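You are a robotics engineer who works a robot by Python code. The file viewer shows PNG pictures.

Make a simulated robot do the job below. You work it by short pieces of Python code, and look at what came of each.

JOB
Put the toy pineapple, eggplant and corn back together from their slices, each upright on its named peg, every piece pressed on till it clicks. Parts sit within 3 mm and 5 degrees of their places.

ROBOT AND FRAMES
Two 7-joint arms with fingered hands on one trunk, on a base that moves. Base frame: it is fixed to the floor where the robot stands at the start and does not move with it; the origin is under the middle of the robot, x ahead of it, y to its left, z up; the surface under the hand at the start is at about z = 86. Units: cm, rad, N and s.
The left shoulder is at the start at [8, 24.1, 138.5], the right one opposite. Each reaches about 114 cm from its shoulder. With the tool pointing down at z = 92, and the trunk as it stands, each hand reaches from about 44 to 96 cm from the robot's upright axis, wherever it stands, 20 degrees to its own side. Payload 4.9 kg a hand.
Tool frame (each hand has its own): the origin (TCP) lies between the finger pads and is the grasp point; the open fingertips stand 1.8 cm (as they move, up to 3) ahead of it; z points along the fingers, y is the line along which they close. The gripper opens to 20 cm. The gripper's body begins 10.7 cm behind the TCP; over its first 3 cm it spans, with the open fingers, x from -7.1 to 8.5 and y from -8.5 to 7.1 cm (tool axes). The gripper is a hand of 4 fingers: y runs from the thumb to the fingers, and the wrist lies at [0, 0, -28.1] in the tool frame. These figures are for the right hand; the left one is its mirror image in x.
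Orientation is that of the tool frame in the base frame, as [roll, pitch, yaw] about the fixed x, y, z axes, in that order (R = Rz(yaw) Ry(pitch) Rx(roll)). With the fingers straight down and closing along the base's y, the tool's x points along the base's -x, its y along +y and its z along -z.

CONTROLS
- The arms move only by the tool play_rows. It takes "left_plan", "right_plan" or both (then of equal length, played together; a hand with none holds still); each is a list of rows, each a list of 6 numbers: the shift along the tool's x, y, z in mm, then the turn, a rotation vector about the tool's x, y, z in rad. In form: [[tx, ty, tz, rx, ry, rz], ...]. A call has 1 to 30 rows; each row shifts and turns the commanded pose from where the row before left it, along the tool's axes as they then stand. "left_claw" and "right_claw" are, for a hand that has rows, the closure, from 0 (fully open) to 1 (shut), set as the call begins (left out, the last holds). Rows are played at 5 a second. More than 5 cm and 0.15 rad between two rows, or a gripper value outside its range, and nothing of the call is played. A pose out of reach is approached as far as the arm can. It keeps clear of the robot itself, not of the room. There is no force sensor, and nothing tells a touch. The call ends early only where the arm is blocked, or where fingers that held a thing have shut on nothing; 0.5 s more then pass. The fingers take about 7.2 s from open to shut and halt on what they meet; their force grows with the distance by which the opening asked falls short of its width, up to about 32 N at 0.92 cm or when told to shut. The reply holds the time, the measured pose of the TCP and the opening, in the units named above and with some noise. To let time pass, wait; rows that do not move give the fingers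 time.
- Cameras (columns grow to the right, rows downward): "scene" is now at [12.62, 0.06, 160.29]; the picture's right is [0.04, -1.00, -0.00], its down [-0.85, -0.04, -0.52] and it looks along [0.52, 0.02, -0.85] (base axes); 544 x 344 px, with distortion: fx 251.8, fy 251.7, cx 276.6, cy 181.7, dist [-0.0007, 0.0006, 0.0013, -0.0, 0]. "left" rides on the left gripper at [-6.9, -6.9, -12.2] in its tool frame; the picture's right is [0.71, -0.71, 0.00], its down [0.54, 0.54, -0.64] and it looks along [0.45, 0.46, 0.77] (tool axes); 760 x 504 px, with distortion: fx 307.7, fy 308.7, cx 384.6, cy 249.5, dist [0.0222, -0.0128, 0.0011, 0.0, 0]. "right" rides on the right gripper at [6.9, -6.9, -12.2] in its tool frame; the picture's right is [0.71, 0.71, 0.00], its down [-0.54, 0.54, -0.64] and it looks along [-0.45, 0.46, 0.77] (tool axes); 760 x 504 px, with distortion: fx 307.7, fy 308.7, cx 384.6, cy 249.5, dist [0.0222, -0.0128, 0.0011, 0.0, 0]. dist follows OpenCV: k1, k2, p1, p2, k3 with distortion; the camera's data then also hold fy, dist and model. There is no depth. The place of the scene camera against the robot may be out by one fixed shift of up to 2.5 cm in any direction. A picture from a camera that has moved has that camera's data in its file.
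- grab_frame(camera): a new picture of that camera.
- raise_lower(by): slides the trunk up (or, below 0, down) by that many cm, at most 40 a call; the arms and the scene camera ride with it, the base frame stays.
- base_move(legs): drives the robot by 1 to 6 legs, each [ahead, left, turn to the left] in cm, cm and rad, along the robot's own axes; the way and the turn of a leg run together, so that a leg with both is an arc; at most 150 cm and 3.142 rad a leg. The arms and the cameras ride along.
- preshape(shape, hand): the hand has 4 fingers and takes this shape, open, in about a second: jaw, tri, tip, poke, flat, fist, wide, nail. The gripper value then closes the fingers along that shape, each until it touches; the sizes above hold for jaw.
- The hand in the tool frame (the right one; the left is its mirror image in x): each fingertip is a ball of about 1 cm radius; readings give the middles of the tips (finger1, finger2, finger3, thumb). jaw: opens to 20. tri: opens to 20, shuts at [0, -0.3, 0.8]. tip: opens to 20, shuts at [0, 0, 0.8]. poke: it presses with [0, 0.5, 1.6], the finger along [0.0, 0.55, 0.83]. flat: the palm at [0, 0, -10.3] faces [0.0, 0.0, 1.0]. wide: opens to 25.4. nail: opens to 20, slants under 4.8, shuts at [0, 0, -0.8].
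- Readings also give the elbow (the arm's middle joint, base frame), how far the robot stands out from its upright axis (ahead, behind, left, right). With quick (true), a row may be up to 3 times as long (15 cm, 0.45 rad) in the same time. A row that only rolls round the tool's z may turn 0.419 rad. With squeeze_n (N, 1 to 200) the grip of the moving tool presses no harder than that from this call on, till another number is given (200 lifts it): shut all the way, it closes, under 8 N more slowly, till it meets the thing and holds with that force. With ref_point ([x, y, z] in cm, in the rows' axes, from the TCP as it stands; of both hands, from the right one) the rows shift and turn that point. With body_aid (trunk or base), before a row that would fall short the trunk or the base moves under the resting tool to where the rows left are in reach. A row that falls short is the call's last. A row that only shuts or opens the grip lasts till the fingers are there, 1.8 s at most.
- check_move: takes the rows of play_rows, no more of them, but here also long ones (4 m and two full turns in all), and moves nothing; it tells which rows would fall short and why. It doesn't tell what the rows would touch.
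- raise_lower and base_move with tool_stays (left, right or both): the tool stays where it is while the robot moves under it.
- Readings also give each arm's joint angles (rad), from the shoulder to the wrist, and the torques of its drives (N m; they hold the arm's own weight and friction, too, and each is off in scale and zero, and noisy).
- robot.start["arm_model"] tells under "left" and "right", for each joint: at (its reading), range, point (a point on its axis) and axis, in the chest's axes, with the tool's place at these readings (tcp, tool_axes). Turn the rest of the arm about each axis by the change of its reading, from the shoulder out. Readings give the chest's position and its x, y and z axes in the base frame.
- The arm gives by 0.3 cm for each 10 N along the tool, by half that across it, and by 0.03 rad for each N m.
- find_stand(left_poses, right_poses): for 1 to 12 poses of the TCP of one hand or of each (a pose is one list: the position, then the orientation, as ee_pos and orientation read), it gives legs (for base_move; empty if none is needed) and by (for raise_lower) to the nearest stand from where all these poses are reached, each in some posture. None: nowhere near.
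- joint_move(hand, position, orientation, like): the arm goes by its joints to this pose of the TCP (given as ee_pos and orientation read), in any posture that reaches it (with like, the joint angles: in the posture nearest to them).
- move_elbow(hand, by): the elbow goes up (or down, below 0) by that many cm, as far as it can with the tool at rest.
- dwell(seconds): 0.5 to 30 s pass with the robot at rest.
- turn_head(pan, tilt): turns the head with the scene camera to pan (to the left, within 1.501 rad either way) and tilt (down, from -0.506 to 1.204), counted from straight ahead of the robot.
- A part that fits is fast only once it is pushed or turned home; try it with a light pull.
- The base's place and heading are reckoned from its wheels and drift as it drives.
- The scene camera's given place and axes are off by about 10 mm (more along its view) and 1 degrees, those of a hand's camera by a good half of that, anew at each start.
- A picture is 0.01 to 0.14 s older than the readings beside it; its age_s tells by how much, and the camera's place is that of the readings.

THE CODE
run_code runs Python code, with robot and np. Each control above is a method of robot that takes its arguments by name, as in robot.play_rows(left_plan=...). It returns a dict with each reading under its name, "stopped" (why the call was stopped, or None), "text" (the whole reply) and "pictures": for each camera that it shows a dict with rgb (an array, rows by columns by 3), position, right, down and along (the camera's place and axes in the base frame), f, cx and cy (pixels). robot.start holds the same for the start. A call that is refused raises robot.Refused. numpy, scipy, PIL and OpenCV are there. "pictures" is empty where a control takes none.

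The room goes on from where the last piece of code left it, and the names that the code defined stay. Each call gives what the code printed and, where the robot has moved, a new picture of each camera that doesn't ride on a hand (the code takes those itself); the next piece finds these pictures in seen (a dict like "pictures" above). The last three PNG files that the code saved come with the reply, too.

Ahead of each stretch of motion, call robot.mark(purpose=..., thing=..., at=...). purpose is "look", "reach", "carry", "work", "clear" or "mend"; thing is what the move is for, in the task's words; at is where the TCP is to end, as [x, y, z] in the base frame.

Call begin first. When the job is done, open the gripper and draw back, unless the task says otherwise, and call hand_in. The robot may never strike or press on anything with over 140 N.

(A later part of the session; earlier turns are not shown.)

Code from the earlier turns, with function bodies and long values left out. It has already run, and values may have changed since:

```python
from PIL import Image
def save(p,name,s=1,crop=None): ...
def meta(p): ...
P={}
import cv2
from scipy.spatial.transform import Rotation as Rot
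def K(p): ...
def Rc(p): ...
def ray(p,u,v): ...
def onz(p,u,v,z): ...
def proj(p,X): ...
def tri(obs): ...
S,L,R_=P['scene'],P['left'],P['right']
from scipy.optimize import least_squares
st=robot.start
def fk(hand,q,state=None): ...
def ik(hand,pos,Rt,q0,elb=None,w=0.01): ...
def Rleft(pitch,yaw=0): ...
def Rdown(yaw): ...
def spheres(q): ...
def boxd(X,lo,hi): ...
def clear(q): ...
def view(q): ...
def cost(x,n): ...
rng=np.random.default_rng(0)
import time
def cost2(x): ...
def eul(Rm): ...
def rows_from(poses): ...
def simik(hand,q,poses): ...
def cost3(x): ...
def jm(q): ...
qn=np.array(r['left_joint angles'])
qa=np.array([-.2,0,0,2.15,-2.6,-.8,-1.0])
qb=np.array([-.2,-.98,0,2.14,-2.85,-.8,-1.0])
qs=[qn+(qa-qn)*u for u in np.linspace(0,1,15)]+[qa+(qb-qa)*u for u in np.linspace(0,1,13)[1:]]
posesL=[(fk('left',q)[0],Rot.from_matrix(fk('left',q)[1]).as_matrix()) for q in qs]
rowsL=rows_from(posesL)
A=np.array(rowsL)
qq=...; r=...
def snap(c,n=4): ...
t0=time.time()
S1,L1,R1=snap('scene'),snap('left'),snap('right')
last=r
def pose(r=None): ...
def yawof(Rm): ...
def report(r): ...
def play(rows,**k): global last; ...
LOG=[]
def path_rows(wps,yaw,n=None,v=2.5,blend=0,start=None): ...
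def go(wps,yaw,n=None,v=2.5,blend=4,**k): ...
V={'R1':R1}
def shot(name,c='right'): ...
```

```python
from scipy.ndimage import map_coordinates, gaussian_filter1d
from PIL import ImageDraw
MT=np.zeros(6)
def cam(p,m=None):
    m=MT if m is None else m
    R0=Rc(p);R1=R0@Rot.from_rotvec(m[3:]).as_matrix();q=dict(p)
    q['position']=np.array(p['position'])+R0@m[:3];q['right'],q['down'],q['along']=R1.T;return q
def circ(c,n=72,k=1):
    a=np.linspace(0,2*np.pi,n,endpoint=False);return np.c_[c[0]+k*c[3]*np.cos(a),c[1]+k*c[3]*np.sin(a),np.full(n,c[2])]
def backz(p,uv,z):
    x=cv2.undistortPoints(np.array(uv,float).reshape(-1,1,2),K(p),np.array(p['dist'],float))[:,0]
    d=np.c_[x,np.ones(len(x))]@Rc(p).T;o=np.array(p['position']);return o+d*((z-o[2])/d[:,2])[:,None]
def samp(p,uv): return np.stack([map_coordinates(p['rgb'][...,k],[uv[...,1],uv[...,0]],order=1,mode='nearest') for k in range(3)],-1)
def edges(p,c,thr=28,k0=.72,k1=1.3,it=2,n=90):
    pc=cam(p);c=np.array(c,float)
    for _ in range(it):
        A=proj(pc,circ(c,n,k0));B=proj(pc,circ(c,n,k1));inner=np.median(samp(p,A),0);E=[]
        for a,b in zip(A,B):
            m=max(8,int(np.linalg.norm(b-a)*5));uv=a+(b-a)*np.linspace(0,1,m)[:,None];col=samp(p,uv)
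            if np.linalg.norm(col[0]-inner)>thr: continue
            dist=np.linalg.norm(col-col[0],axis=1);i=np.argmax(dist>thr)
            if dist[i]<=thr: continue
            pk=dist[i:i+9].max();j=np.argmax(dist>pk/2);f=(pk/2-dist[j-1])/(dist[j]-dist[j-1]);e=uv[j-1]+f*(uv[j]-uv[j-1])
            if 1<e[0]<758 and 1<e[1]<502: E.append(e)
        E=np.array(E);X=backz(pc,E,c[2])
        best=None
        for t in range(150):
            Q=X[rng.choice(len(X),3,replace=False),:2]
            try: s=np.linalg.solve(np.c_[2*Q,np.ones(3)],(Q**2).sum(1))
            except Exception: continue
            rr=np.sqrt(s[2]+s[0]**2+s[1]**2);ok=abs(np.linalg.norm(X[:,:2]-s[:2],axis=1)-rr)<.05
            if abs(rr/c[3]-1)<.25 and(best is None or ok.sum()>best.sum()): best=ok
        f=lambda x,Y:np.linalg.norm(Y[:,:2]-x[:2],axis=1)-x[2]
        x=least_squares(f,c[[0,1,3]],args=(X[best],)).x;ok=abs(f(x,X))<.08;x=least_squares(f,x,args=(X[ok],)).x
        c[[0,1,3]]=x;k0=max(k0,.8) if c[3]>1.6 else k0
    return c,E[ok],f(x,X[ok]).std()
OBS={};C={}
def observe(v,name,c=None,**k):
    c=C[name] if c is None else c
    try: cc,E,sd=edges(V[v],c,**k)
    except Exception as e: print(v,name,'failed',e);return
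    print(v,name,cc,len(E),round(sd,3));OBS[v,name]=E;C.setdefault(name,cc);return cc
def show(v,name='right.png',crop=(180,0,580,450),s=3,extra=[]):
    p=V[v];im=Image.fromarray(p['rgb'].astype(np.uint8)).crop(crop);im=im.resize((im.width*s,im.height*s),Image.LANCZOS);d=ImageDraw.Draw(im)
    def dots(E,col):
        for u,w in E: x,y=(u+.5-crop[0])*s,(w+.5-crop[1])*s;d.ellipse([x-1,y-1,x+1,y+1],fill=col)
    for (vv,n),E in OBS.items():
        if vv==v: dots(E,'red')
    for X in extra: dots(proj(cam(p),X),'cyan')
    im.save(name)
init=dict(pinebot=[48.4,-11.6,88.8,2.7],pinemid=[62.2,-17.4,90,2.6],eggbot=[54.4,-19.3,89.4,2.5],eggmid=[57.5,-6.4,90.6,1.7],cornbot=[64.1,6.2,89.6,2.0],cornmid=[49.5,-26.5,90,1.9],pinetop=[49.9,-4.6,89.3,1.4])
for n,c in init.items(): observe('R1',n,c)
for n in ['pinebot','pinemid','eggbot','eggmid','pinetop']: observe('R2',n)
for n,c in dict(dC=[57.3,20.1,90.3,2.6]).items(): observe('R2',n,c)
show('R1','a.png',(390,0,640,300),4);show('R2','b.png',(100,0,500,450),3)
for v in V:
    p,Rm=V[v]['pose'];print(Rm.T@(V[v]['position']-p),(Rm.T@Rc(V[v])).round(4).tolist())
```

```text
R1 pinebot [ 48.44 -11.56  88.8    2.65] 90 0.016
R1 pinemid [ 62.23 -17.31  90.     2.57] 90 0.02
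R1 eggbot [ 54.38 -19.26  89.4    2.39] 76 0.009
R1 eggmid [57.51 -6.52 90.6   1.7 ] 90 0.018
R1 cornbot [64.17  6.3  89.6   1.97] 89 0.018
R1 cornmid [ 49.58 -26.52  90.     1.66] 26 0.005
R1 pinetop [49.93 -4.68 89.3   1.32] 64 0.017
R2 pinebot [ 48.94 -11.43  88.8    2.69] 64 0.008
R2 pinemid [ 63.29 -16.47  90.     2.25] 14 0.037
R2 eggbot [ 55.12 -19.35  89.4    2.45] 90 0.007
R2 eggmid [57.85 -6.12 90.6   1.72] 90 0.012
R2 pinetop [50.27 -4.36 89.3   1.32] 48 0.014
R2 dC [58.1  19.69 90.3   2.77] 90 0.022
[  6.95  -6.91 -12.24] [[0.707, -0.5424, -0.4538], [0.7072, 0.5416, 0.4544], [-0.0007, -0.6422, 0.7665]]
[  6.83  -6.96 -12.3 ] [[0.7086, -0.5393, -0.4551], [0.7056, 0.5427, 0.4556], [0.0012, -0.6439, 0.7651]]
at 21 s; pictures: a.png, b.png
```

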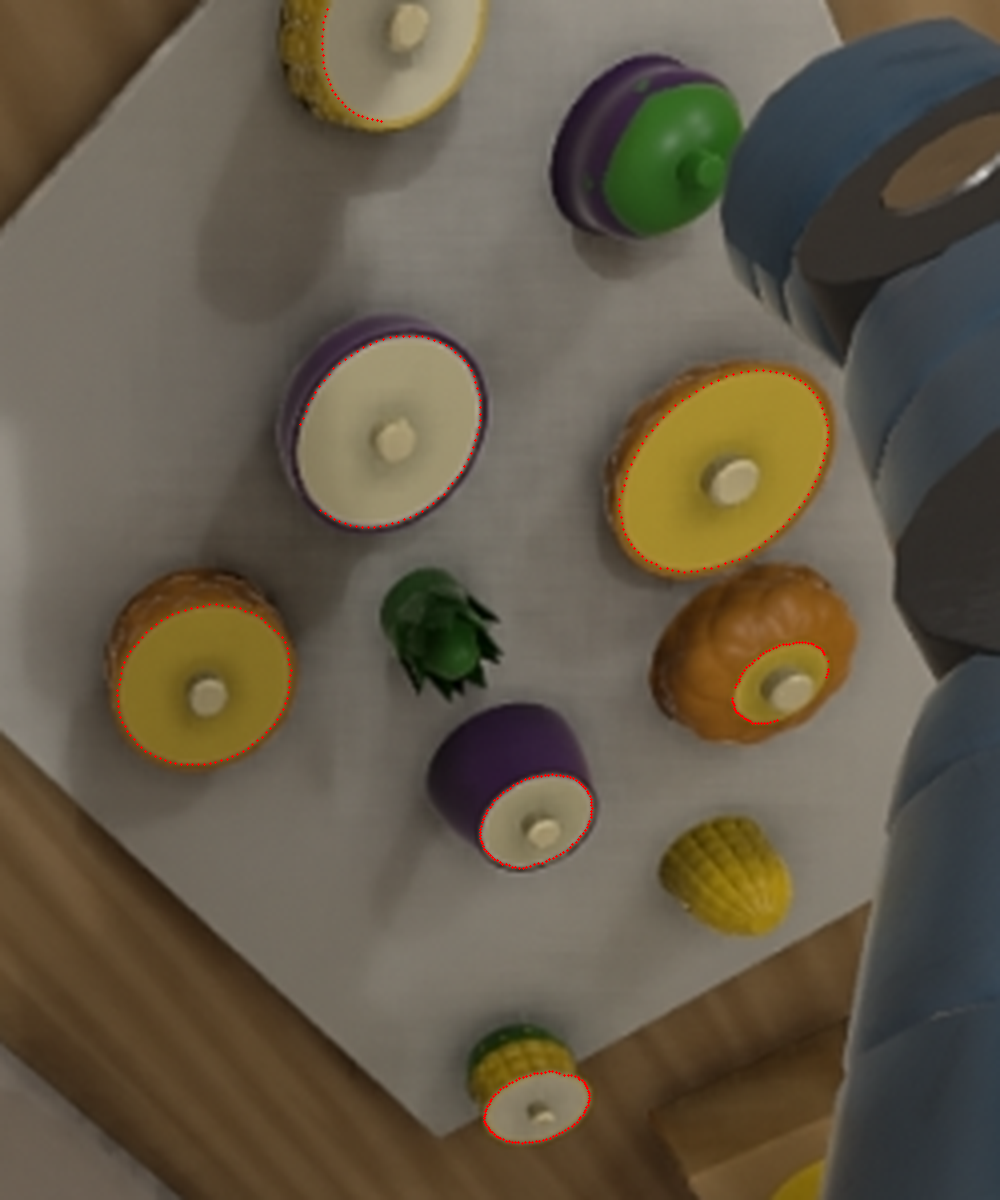

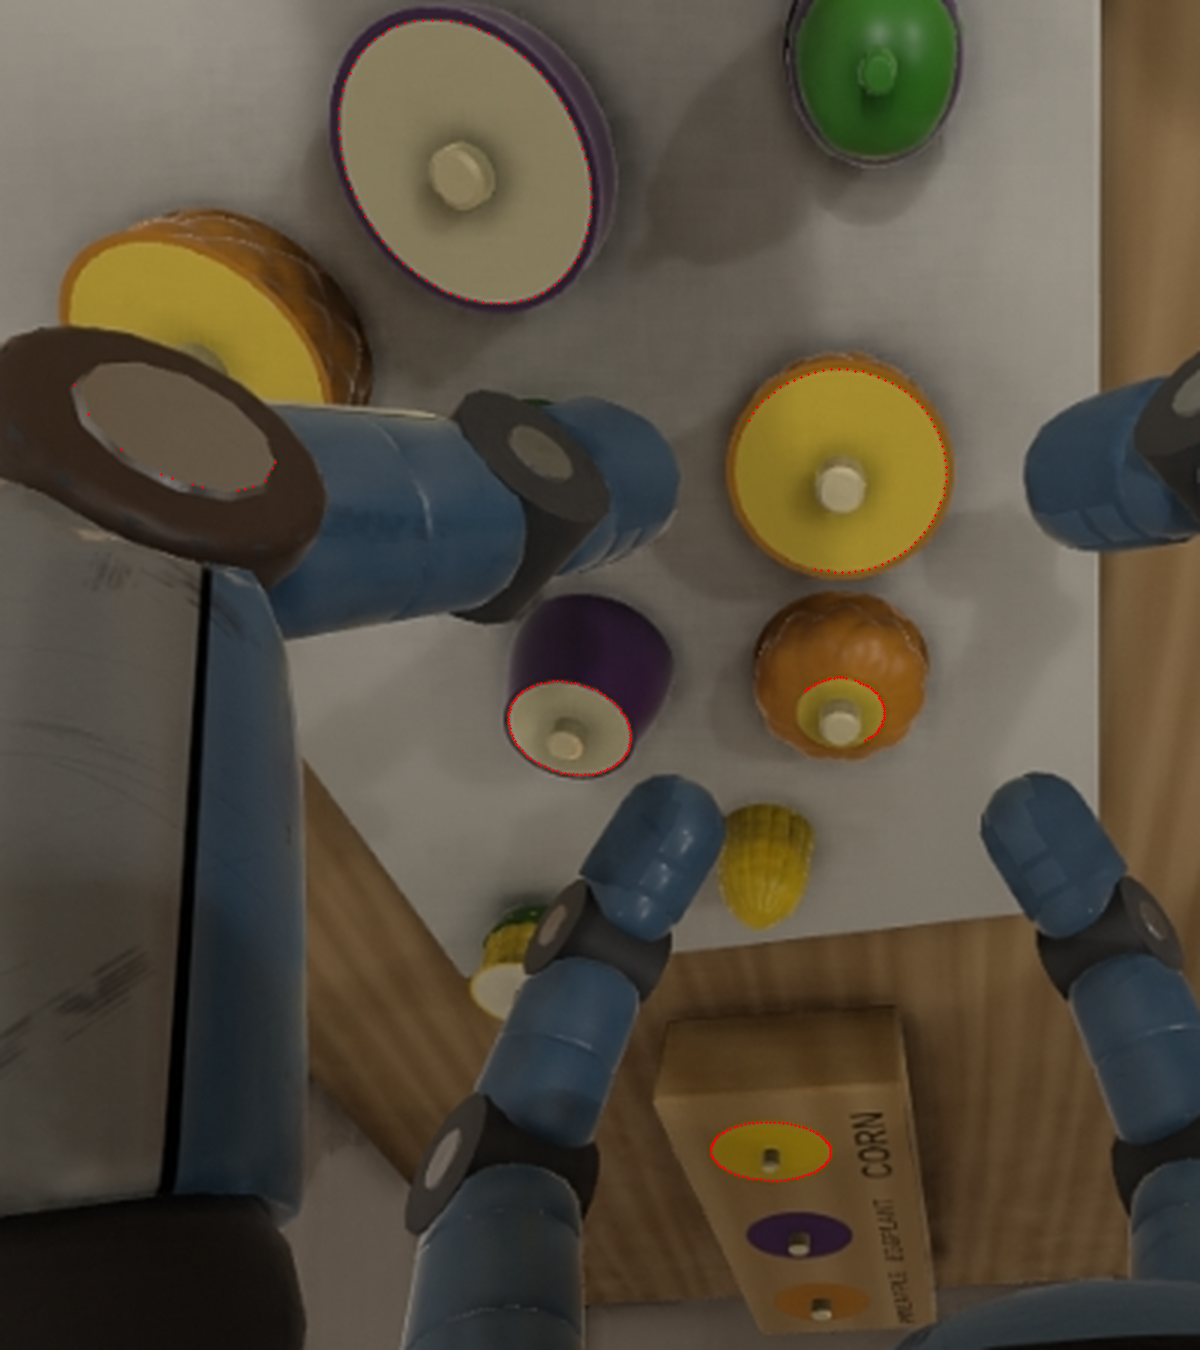

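```python
del OBS['R2','pinemid']
s40,c40=np.sin(np.radians(40)),np.cos(np.radians(40));h=np.sqrt(.5)
MC=np.array([[h,h,0],[-h*c40,h*c40,-s40],[-h*s40,h*s40,c40]]).T;TC=np.array([6.9,-6.9,-12.24])
def toolpose(p):
    Rm=Rc(p)@MC.T;return np.array(p['position'])-Rm@TC,Rm
def eres(pc,E,c):
    X=backz(pc,E,c[2]);d=X[:,:2]-c[:2];a=np.arctan2(d[:,1],d[:,0])
    Y=lambda a:np.c_[c[0]+c[3]*np.cos(a),c[1]+c[3]*np.sin(a),np.full(len(a),c[2])]
    u=proj(pc,Y(a));t=proj(pc,Y(a+1e-3))-u;t/=np.linalg.norm(t,axis=1)[:,None]
    return (E-u)[:,0]*t[:,1]-(E-u)[:,1]*t[:,0]
def bundle(verbose=True):
    global MT
    names=sorted({n for v,n in OBS});x0=np.r_[MT,np.concatenate([C[n] for n in names])]
    def f(x,det=False):
        cs={v:cam(V[v],x[:6]) for v in {v for v,n in OBS}};res=[x[:3]/.5,x[3:6]/.01,(x[8::4]-x0[8::4])/3]
        for (v,n),E in OBS.items():
            i=6+4*names.index(n);e=eres(cs[v],E[::3],x[i:i+4]);res.append(e/.3)
            if det and np.sqrt((e**2).mean())>.25: print('  ',v,n,np.sqrt((e**2).mean()).round(2))
        return np.concatenate(res)
    s=least_squares(f,x0,loss='soft_l1',x_scale='jac');f(s.x,True);MT=s.x[:6];sd=np.sqrt(np.diag(np.linalg.inv(s.jac.T@s.jac)))
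    print('mount',MT[:3],np.degrees(MT[3:]),'sd',sd[:3],np.degrees(sd[3:6]))
    for i,n in enumerate(names):
        C[n]=s.x[6+4*i:10+4*i]
        if verbose: print(n,C[n],sd[6+4*i:9+4*i],sum(nn==n for v,nn in OBS))
bundle()
for v in ['R1','R2']:
    for n in ['pinebot','pinemid','eggbot','eggmid','pinetop']: observe(v,n,thr=18,k0=.85,k1=1.15)
observe('R2','dE',[58.2,28.5,90.3,2.75],thr=18);observe('R2','dP',[58.8,37,90.3,2.75],thr=10)
bundle()
```

```text
mount [0.04 0.18 0.23] [-0.44  0.29  0.44] sd [0.28 0.39 0.44] [0.16 0.43 0.49]
cornbot [64.51  7.37 89.6   2.  ] [0.97 3.63 3.  ] 1
cornmid [ 49.74 -25.87  90.     1.65] [0.57 0.73 3.  ] 1
dC [58.18 20.58 90.3   2.81] [1.79 6.03 3.  ] 1
eggbot [ 54.58 -18.98  90.34   2.33] [0.29 0.33 0.55] 2
eggmid [57.74 -5.67 90.58  1.72] [0.42 0.42 0.55] 2
pinebot [ 48.74 -11.27  89.57   2.61] [0.35 0.33 0.56] 2
pinemid [ 62.44 -16.64  90.     2.59] [0.7  1.55 3.  ] 1
pinetop [50.14 -4.04 89.6   1.33] [0.42 0.39 0.56] 2
R1 pinebot [ 48.74 -11.26  89.57   2.61] 90 0.014
R1 pinemid [ 62.44 -16.64  90.     2.58] 90 0.016
R1 eggbot [ 54.58 -18.98  90.34   2.34] 64 0.008
R1 eggmid [57.74 -5.68 90.58  1.71] 86 0.014
R1 pinetop [50.14 -4.03 89.6   1.31] 65 0.013
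R2 pinebot [ 48.74 -11.27  89.57   2.61] 58 0.007
R2 pinemid failed OpenCV(4.12.0) /io/opencv/modules/calib3d/src/undistort.dispatch.cpp:347: error: (-215:Assertion failed) CV_IS_MAT(_src) && CV_IS_MAT(_dst) && (_src->rows == 1 || _src->cols == 1) && (_dst->rows == 1 || _dst->cols == 1) && _src->cols + _src->rows - 1 == _dst->rows + _dst->cols - 1 && (CV_MAT_TYPE(_src->type) == CV_32FC2 || CV_MAT_TYPE(_src->type) == CV_64FC2) && (CV_MAT_TYPE(_dst->type) == CV_32FC2 || CV_MAT_TYPE(_dst->type) == CV_64FC2) in function 'cvUndistortPointsInternal'

R2 eggbot [ 54.58 -18.98  90.34   2.33] 90 0.006
R2 eggmid [57.75 -5.66 90.58  1.72] 83 0.011
R2 pinetop [50.13 -4.05 89.6   1.31] 53 0.008
R2 dE [58.86 29.86 90.3   2.83] 81 0.025
R2 dP [58.75 36.47 90.3   3.06] 9 0.026
mount [0.12 0.15 0.14] [-0.39  0.22  0.4 ] sd [0.27 0.37 0.41] [0.15 0.41 0.48]
cornbot [64.43  7.3  89.6   2.  ] [0.96 3.61 3.  ] 1
cornmid [ 49.64 -25.92  90.     1.66] [0.56 0.72 3.  ] 1
dC [58.14 20.53 90.3   2.82] [1.78 6.01 3.  ] 1
dE [58.82 29.8  90.3   2.82] [1.91 7.35 3.  ] 1
dP [58.67 36.38 90.3   3.01] [2.39 8.33 3.  ] 1
eggbot [ 54.49 -19.07  90.47   2.32] [0.28 0.31 0.52] 2
eggmid [57.65 -5.81 90.69  1.71] [0.41 0.39 0.52] 2
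pinebot [ 48.68 -11.4   89.71   2.6 ] [0.33 0.31 0.52] 2
pinemid [ 62.36 -16.68  90.     2.58] [0.69 1.54 3.  ] 1
pinetop [50.07 -4.18 89.7   1.31] [0.41 0.35 0.52] 2
at 21 s; pictures: none, as the robot has not moved
```

```python
del OBS['R2','dP']
def ballsil(p,tips,r=1.0,n=48,m=None):
    t,Rm=toolpose(p);pc=cam(p,m);out=[]
    for x in tips:
        X=t+Rm@np.array(x);d=X-pc['position'];D=np.linalg.norm(d);d/=D
        a=np.cross(d,[1,0,0]);a/=np.linalg.norm(a);b=np.cross(d,a);an=np.linspace(0,2*np.pi,n,endpoint=False)
        out.append(X-d*r*r/D+r*np.sqrt(1-r*r/D/D)*(np.outer(np.cos(an),a)+np.outer(np.sin(an),b)))
    return out
V['R1']['tips']=st['right_fingertips'];V['R2']['tips']=last['right_fingertips']
show('R2','a.png',(260,110,510,320),6,ballsil(V['R2'],V['R2']['tips']))
show('R1','b.png',(80,0,680,360),3,ballsil(V['R1'],V['R1']['tips']))
print(toolpose(V['R2']),toolpose(V['R1']))
```

```text
(array([ 48.54, -11.51,  99.11]), array([[-0.82, -0.57,  0.  ],
       [-0.57,  0.82,  0.  ],
       [-0.  ,  0.  , -1.  ]])) (array([ 62.18, -26.93, 112.07]), array([[-1., -0., -0.],
       [-0.,  1.,  0.],
       [ 0.,  0., -1.]]))
at 21 s; pictures: a.png, b.png
```

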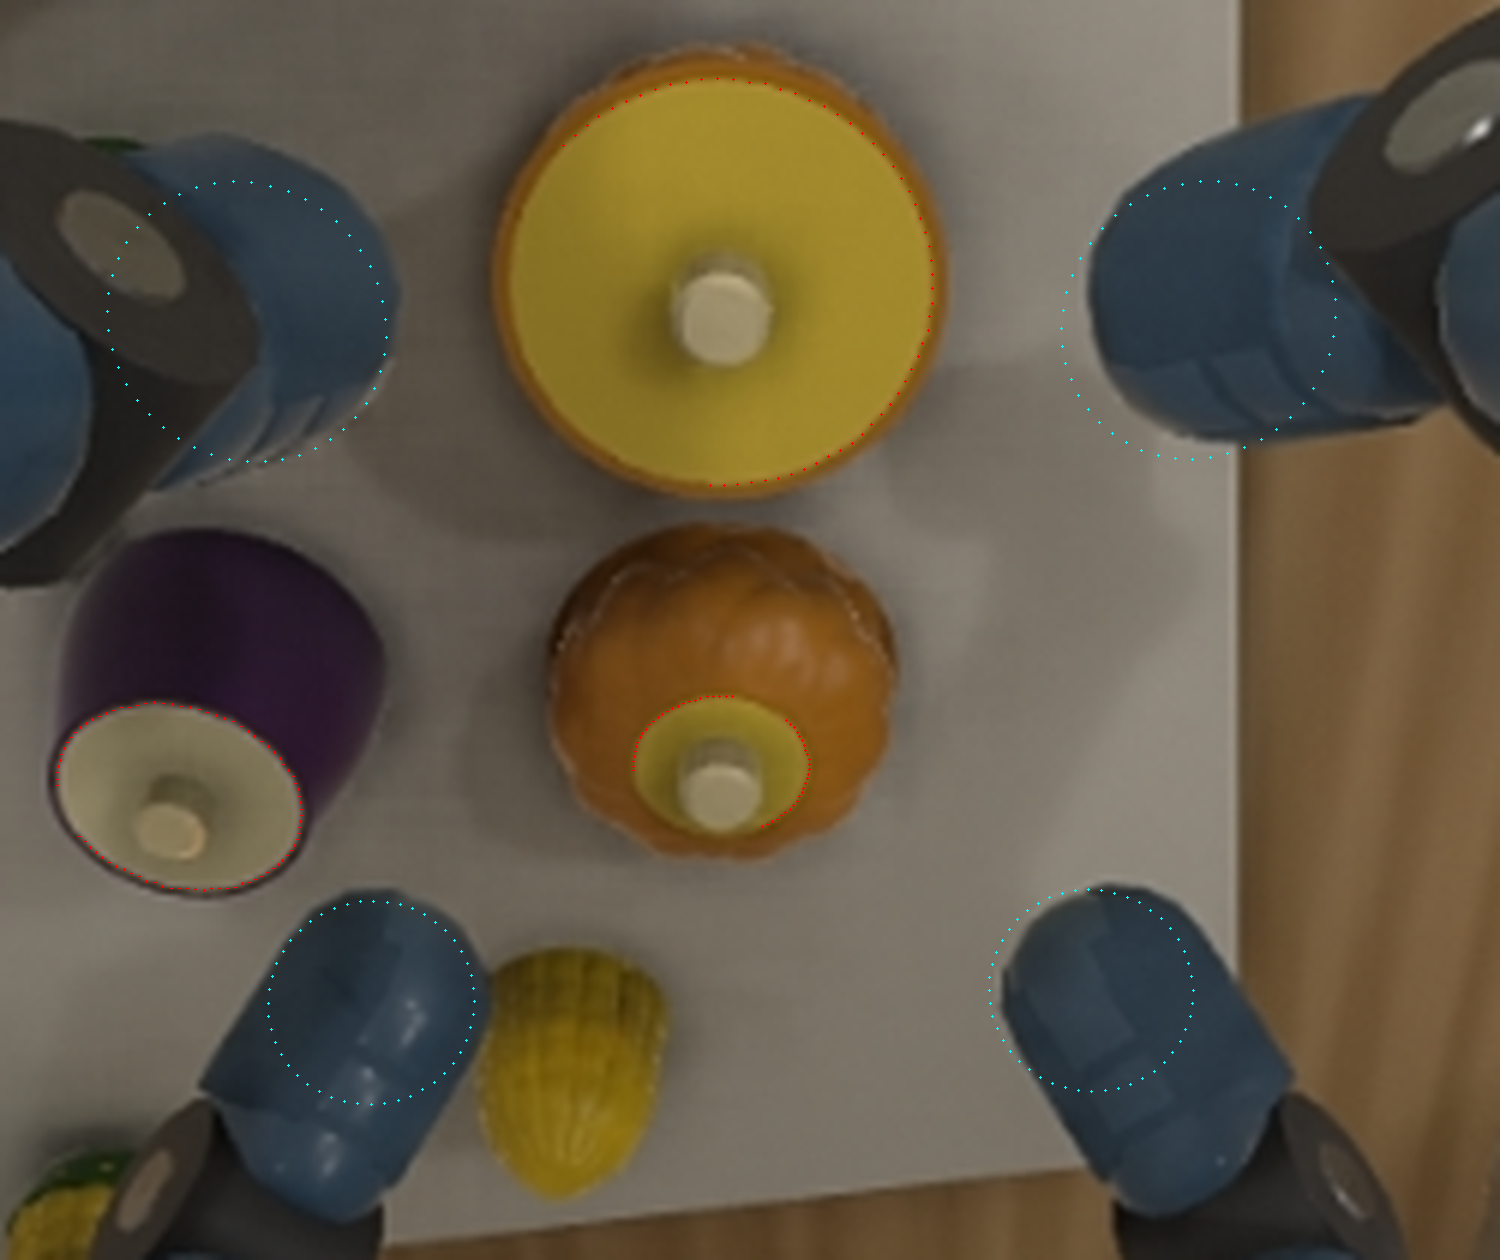

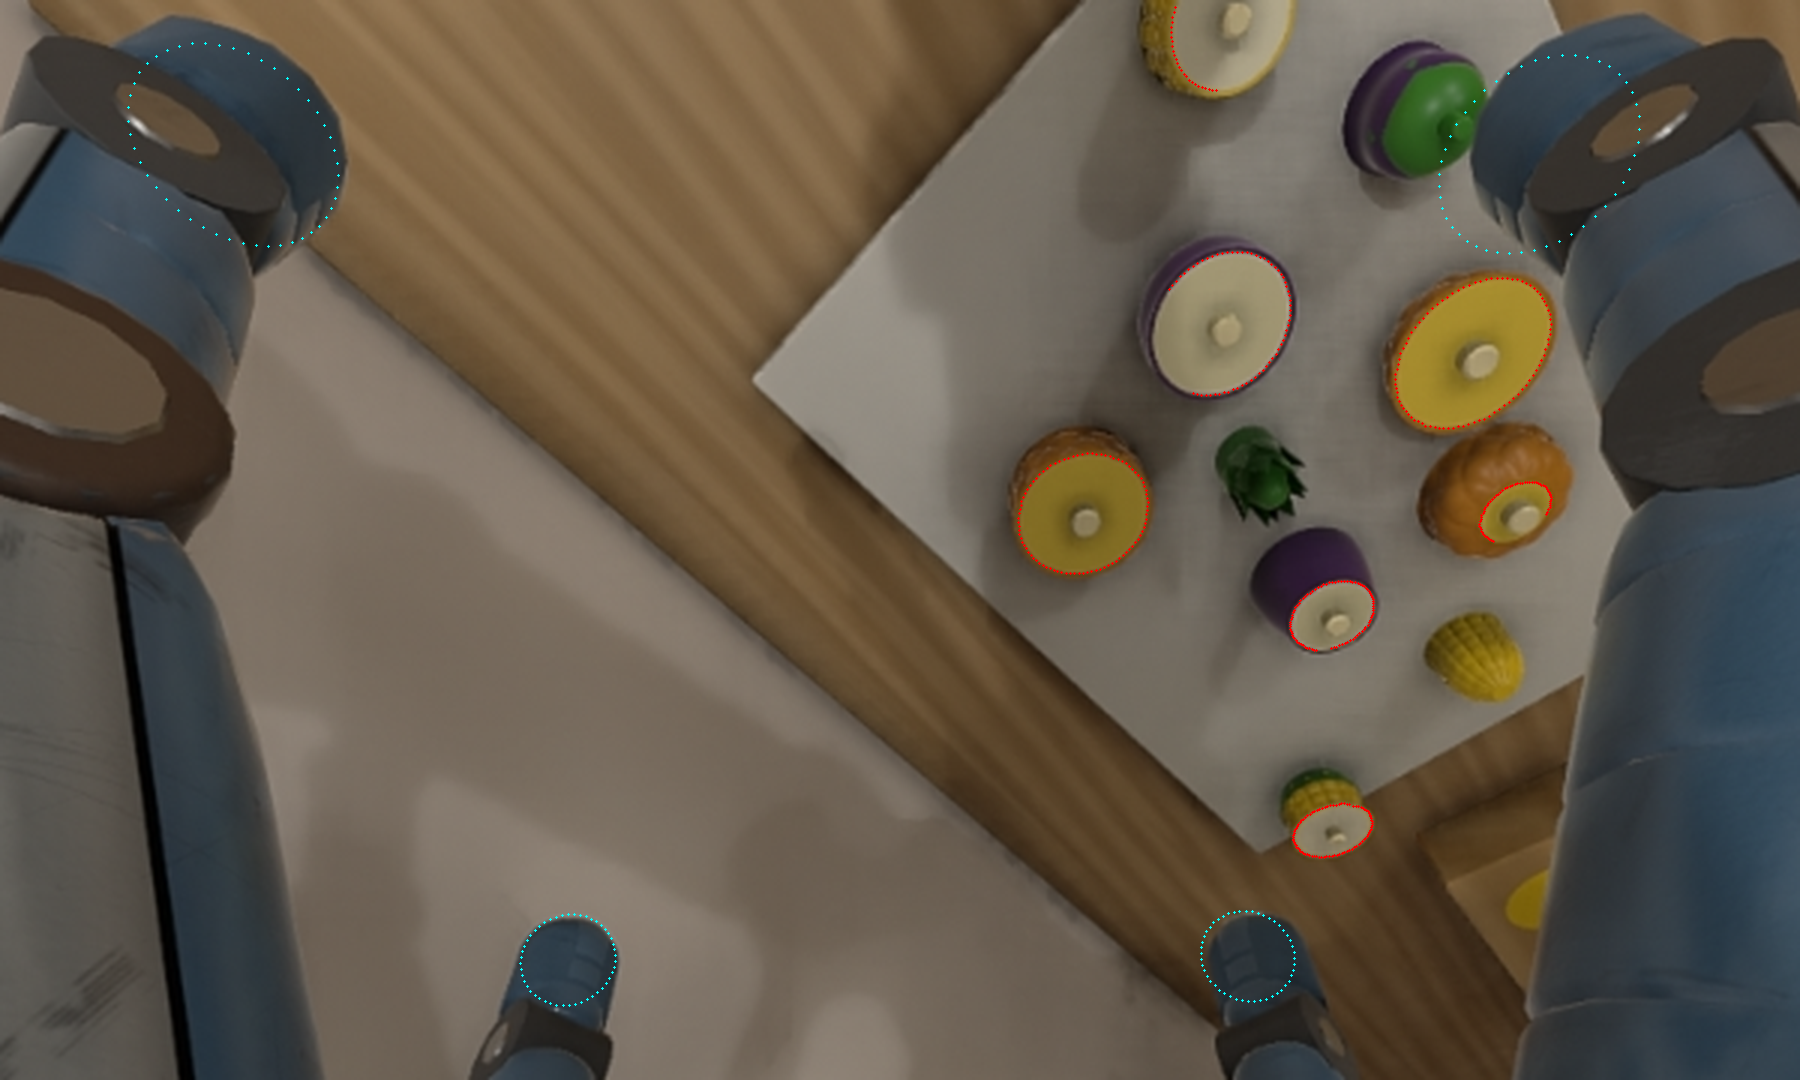

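```python
def px(L_,o,s): return np.array(L_,float)/s+np.array(o)-.5
TIP=[([0,-5.02,.82],px([(400,295),(390,350),(360,405)],(260,110),6)),([5.0,0,.82],px([(1090,270),(1097,335),(1125,395),(1170,432),(1120,198)],(260,110),6)),
([-5.02,0,.8],px([(345,891),(390,889),(440,907),(475,950),(492,990),(300,925)],(260,110),6)),([0,5.02,.82],px([(1003,975),(1030,918),(1075,893),(1130,886),(1175,903),(1005,1020)],(260,110),6)),
([0,-11,.8],px([(346,165),(335,115),(335,210)],(80,0),3)),([10.95,0,.8],px([(1472,165),(1480,115),(1495,205)],(80,0),3)),([-10.95,0,.8],px([(570,917),(605,928),(618,960),(530,935)],(80,0),3)),([0,10.95,.8],px([(1250,913),(1215,930),(1207,960),(1290,928)],(80,0),3))]
TIPD=[(np.array(x),np.array([Rc(R1).T@ray(R1,*e)[1] for e in E])) for x,E in TIP]
def tipres(m,rad=1.03):
    o=TC+MC@m[:3];Rm=MC@Rot.from_rotvec(m[3:6]).as_matrix()
    return np.concatenate([np.linalg.norm(np.cross(D@Rm.T,x-o),axis=1)-rad for x,D in TIPD])
def bundle(verbose=True):
    global MT
    names=sorted({n for v,n in OBS});x0=np.r_[MT,np.concatenate([C[n] for n in names])]
    def f(x,det=False):
        cs={v:cam(V[v],x[:6]) for v in {v for v,n in OBS}};res=[x[:3]/.5,x[3:6]/.01,(x[8::4]-x0[8::4])/3,tipres(x[:6])/.15]
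        for (v,n),E in OBS.items():
            i=6+4*names.index(n);e=eres(cs[v],E[::4],x[i:i+4]);res.append(e/.4)
            if det and np.sqrt((e**2).mean())>.3: print('  ',v,n,np.sqrt((e**2).mean()).round(2))
        return np.concatenate(res)
    s=least_squares(f,x0,loss='soft_l1',x_scale='jac',max_nfev=15);f(s.x,True);MT=s.x[:6];sd=np.sqrt(np.diag(np.linalg.inv(s.jac.T@s.jac)))
    print('mount',MT[:3],np.degrees(MT[3:]),'sd',sd[:3],np.degrees(sd[3:6]),'tip rms',tipres(MT).std().round(3))
    for i,n in enumerate(names):
        C[n]=s.x[6+4*i:10+4*i]
        if verbose: print(n,C[n],sd[6+4*i:9+4*i],sum(nn==n for v,nn in OBS))
bundle();print(tipres(MT))
c1,c2=cam(V['R1']),cam(V['R2'])
print('eggtop stem',tri([(c1,390+707/4-.5,175/4-.5),(c2,100+878/3-.5,72/3-.5)]))
print('pinebot peg',tri([(c1,390+735/4-.5,482/4-.5),(c2,260+724/6-.5,110+320/6-.5)]))
print('eggbot peg',tri([(c1,390+396/4-.5,441/4-.5),(c2,100+459/3-.5,176/3-.5)]))
print('board corner',tri([(c1,390+690/4-.5,1167/4-.5),(c2,100+657/3-.5,1098/3-.5)]),tri([(c1,390+650/4-.5,1112/4-.5),(c2,100+668/3-.5,1023/3-.5)]))
for z in [86.3,86.8,87.3]:
    print(z,'front',backz(c2,[(466.2,5),(466,280)],z)[:,:2].tolist(),backz(c1,[(596.5,0),(600,10)],z)[:,:2].tolist())
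    print('   left',backz(c2,[(330,316),(435,304.7)],z)[:,:2].tolist(),backz(c1,[(500,283.8),(605,226.5)],z)[:,:2].tolist())
```

```text
mount [-0.06  0.2   0.43] [-0.41  0.36  0.54] sd [0.05 0.07 0.1 ] [0.19 0.12 0.11] tip rms 0.048
cornbot [64.62  7.29 89.6   2.  ] [0.78 3.56 3.  ] 1
cornmid [ 49.87 -25.83  90.     1.66] [0.53 0.68 3.  ] 1
dC [58.2  20.36 90.3   2.79] [1.62 5.92 3.  ] 1
dE [58.88 29.55 90.3   2.79] [1.72 7.25 3.  ] 1
eggbot [ 54.7  -18.85  90.1    2.34] [0.05 0.09 0.13] 2
eggmid [57.89 -5.49 90.33  1.72] [0.06 0.12 0.13] 2
pinebot [ 48.85 -11.11  89.34   2.62] [0.04 0.1  0.15] 2
pinemid [ 62.54 -16.65  90.     2.58] [0.61 1.49 3.  ] 1
pinetop [50.25 -3.83 89.32  1.32] [0.05 0.14 0.16] 2
[ 0.01 -0.04 -0.03 -0.03 -0.09 -0.07 -0.02  0.03  0.06  0.01 -0.01 -0.05  0.01  0.03 -0.   -0.02 -0.06 -0.02  0.02  0.03  0.07  0.08  0.07 -0.02  0.   -0.09
 -0.02  0.01  0.01  0.02 -0.09  0.01  0.07 -0.1 ]
eggtop stem (array([ 46.68, -19.08,  91.43]), [0.04, 0.04])
pinebot peg (array([ 48.8 , -11.11,  89.95]), [0.01, 0.01])
eggbot peg (array([ 54.64, -18.9 ,  90.77]), [0.0, 0.0])
board corner (array([61.73, 14.07, 90.46]), [0.15, 0.15]) (array([62.13, 15.02, 86.29]), [0.03, 0.03])
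86.3 front [[41.81142575537476, -18.770767227243685], [42.041573983282916, 6.527156065643311]] [[41.69676883240249, -18.1039558306269], [41.76031177430357, -17.08458048864874]]
   left [[59.45267166863837, 9.958707403453172], [45.913469008874756, 10.297271540518679]] [[69.36057922441903, 9.822554597796639], [51.39948008207537, 10.216402680877962]]
86.8 front [[41.91483412642825, -18.81018175462633], [42.140347099359175, 5.978233705319582]] [[41.881429496330654, -18.308526560477652], [41.94413245787936, -17.302626440661502]]
   left [[59.200780006895286, 9.340672560436243], [45.9342609870914, 9.672417913296002]] [[69.17954927809879, 9.248820600270165], [51.455879658768026, 9.637462367091857]]
87.3 front [[42.01824249748172, -18.849596282008978], [42.239120215435435, 5.429311344995856]] [[42.06609016025881, -18.513097290328403], [42.12795314145516, -17.520672392674264]]
   left [[58.9488883451522, 8.722637717419317], [45.955052965308035, 9.047564286073321]] [[68.99851933177855, 8.67508660274369], [51.51227923546068, 9.058522053305758]]
at 21 s; pictures: none, as the robot has not moved
```

```python
CUR={'p':V['R2']}
def rpose(r): return np.array(r['right_ee_pos'],float),Rot.from_euler('xyz',r['right_orientation']).as_matrix()
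def pose(r=None): return toolpose(CUR['p'])
def report(r):
    p,Rm=pose();p2,R2=rpose(r)
    print('stop',r['stopped'],'t',r['clock'],'pos',p,'read',p2,'yaw %.1f'%yawof(Rm),'tilt',np.degrees(Rm[:2,2]),np.degrees(R2[:2,2]),'w',r['right_grip_width'])
    print('  tips',r['right_fingertips'],'\n  q',r['right_joint angles'],'tau',r['right_joint torques'],'elb',r['right_elbow'],'chest',r['chest position'])
def play(rows,**k):
    global last
    last=robot.play_rows(right_plan=rows,**k);CUR['p']=snap('right',1);CUR['p']['r']=last;LOG.append({k:v for k,v in last.items() if k!='pictures'});report(last);return last
def shot(name):
    V[name]=CUR['p'];return V[name]
go([[48.85,-11.12,93],[48.85,-11.12,89.35]],35,n=9,right_claw=0.65)
shot('R3')
for n in ['pinebot','pinetop']: observe('R3',n,thr=20,k0=.8,k1=1.2)
show('R3')
```

```text
stop None t 23.3 pos [ 48.94 -11.26  89.22] read [ 49.09 -11.22  89.29] yaw 35.4 tilt [-0.11 -0.05] [-0.17 -0.16] w 6.93
  tips [[4.36, 0.02, 0.83], [0.08, 4.4, 0.76], [-4.39, -0.04, 0.74], [0.04, -4.5, 0.8]] 
  q [0.806, 1.218, -1.902, 2.166, 1.094, -1.513, -0.752] tau [0.58, 23.17, 13.1, 5.38, -0.05, -0.3, 0.16] elb [39.71, -51.38, 121.82] chest [0.4, -0.01, 138.45]
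R3 pinebot [ 48.83 -11.35  89.34   2.59] 30 0.014
R3 pinetop [50.29 -3.77 89.32  1.25] 48 0.033
at 23 s; pictures: scene, right.png
```

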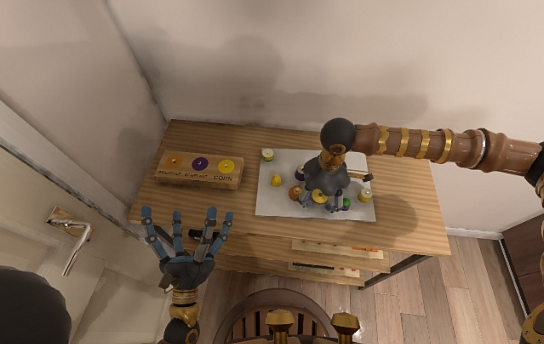

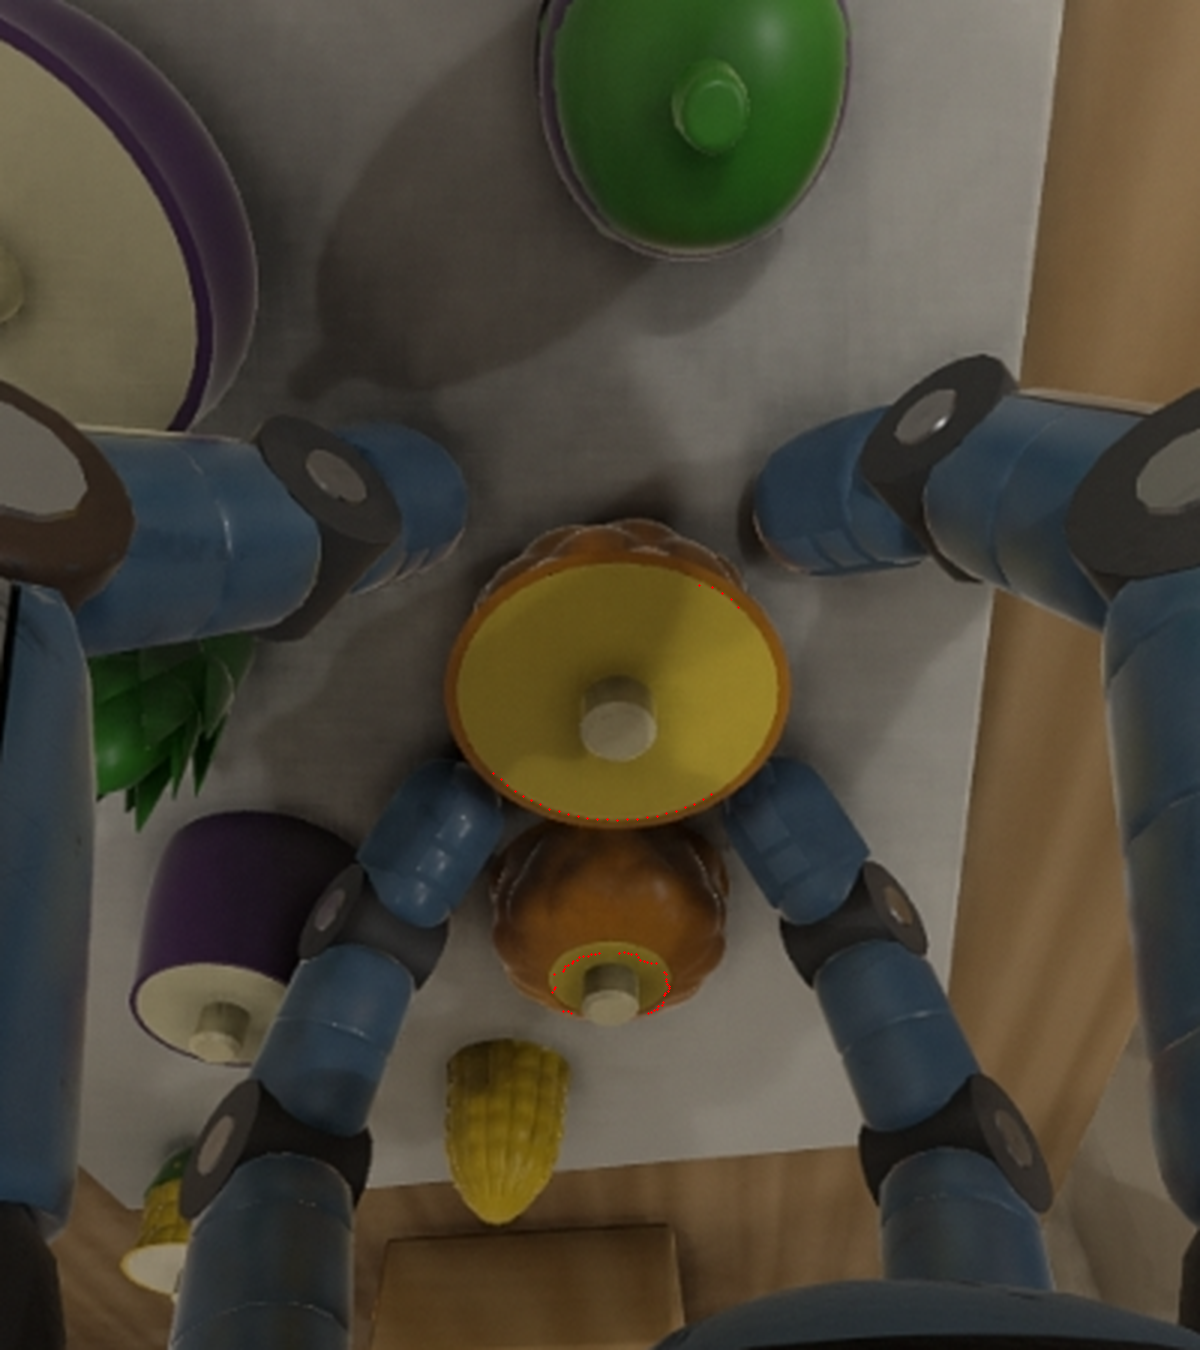

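```python
def edges(p,c,thr=None,k0=.8,k1=1.2,it=2,n=90,mode='chroma',tol=.05):
    pc=cam(p);c=np.array(c,float);thr=thr or (9 if mode=='chroma' else 35)
    for _ in range(it):
        A=proj(pc,circ(c,n,k0));B=proj(pc,circ(c,n,k1));inner=np.median(samp(p,A),0);ui=inner/np.linalg.norm(inner);E=[]
        F=(lambda col:col-np.outer(col@ui,ui)) if mode=='chroma' else (lambda col:col-inner)
        for a,b in zip(A,B):
            m=max(8,int(np.linalg.norm(b-a)*5));uv=a+(b-a)*np.linspace(0,1,m)[:,None];col=F(samp(p,uv))
            if np.linalg.norm(col[0])>thr*(1 if mode=='chroma' else 2): continue
            dist=np.linalg.norm(col-col[0],axis=1);i=np.argmax(dist>thr)
            if dist[i]<=thr: continue
            dd=col[min(i+2,m-1)]-col[0];dist=(col-col[0])@dd/np.linalg.norm(dd)
            pk=dist[i:i+9].max();j=np.argmax(dist>pk/2);f=(pk/2-dist[j-1])/(dist[j]-dist[j-1]);e=uv[j-1]+f*(uv[j]-uv[j-1])
            if 1<e[0]<758 and 1<e[1]<502: E.append(e)
        E=np.array(E);X=backz(pc,E,c[2]);best=None
        for t in range(150):
            Q=X[rng.choice(len(X),3,replace=False),:2]
            try: s=np.linalg.solve(np.c_[2*Q,np.ones(3)],(Q**2).sum(1))
            except Exception: continue
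            rr=np.sqrt(s[2]+s[0]**2+s[1]**2);ok=abs(np.linalg.norm(X[:,:2]-s[:2],axis=1)-rr)<tol
            if abs(rr/c[3]-1)<.25 and(best is None or ok.sum()>best.sum()): best=ok
        f=lambda x,Y:np.linalg.norm(Y[:,:2]-x[:2],axis=1)-x[2]
        x=least_squares(f,c[[0,1,3]],args=(X[best],)).x;ok=abs(f(x,X))<tol*1.6;x=least_squares(f,x,args=(X[ok],)).x
        c[[0,1,3]]=x
    return c,E[ok],f(x,X[ok]).std()
for v in ['R1','R2','R3']:
    for n in ['pinebot','pinetop']: observe(v,n,k0=.75,k1=1.25)
observe('R3','eggmid',mode='raw');observe('R1','pinemid');observe('R1','cornmid');observe('R1','cornbot')
bundle()
show('R3','a.png')
Z=[0.]*6
play([Z]*6,right_claw=1.0,squeeze_n=20)
shot('G1');show('G1','b.png',(280,120,490,330),5)
```

```text
R1 pinebot [ 48.84 -11.13  89.34   2.58] 77 0.022
R1 pinetop [50.25 -3.81 89.32  1.31] 57 0.013
R2 pinebot [ 48.84 -11.13  89.34   2.6 ] 90 0.007
R2 pinetop [50.25 -3.83 89.32  1.31] 68 0.012
R3 pinebot [ 48.84 -11.37  89.34   2.59] 90 0.007
R3 pinetop [50.25 -4.11 89.32  1.3 ] 63 0.014
R3 eggmid [57.84 -5.79 90.33  1.71] 57 0.016
R1 pinemid [ 62.54 -16.54  90.     2.61] 74 0.035
R1 cornmid [ 49.85 -25.83  90.     1.63] 51 0.005
R1 cornbot [64.62  7.3  89.6   1.86] 88 0.034
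   R1 pinebot 0.39
   R1 eggmid 0.35
mount [0.14 0.54 0.48] [ 0.65 -0.32  1.1 ] sd [0.04 0.05 0.08] [0.09 0.08 0.07] tip rms 0.1
cornbot [64.76  6.39 89.6   1.81] [0.78 3.43 3.  ] 1
cornmid [ 49.62 -25.87  90.     1.64] [0.54 0.64 3.  ] 1
dC [58.33 19.02 90.3   2.68] [1.65 5.63 3.  ] 1
dE [59.04 27.59 90.3   2.67] [1.75 6.86 3.  ] 1
eggbot [ 54.6  -19.04  90.15   2.34] [0.05 0.06 0.11] 2
eggmid [57.99 -5.7  90.15  1.72] [0.05 0.07 0.09] 3
pinebot [ 48.83 -11.2   89.22   2.6 ] [0.04 0.06 0.1 ] 3
pinemid [ 62.44 -16.87  90.     2.58] [0.59 1.43 3.  ] 1
pinetop [50.36 -3.88 89.09  1.31] [0.05 0.07 0.09] 3
stop None t 25.6 pos [ 48.9  -11.29  89.23] read [ 49.05 -11.25  89.3 ] yaw 35.4 tilt [-0.08 -0.03] [-0.07 -0.09] w 4.83
  tips [[3.3, 0.04, 0.88], [0.01, 3.3, 0.9], [-3.36, -0.01, 0.78], [0.0, -3.2, 0.82]] 
  q [0.806, 1.218, -1.904, 2.168, 1.094, -1.513, -0.752] tau [0.08, 22.43, 13.84, 5.48, 0.0, -0.26, 0.2] elb [39.4, -51.5, 121.74] chest [0.4, -0.01, 138.45]
at 26 s; pictures: scene, a.png, b.png
```

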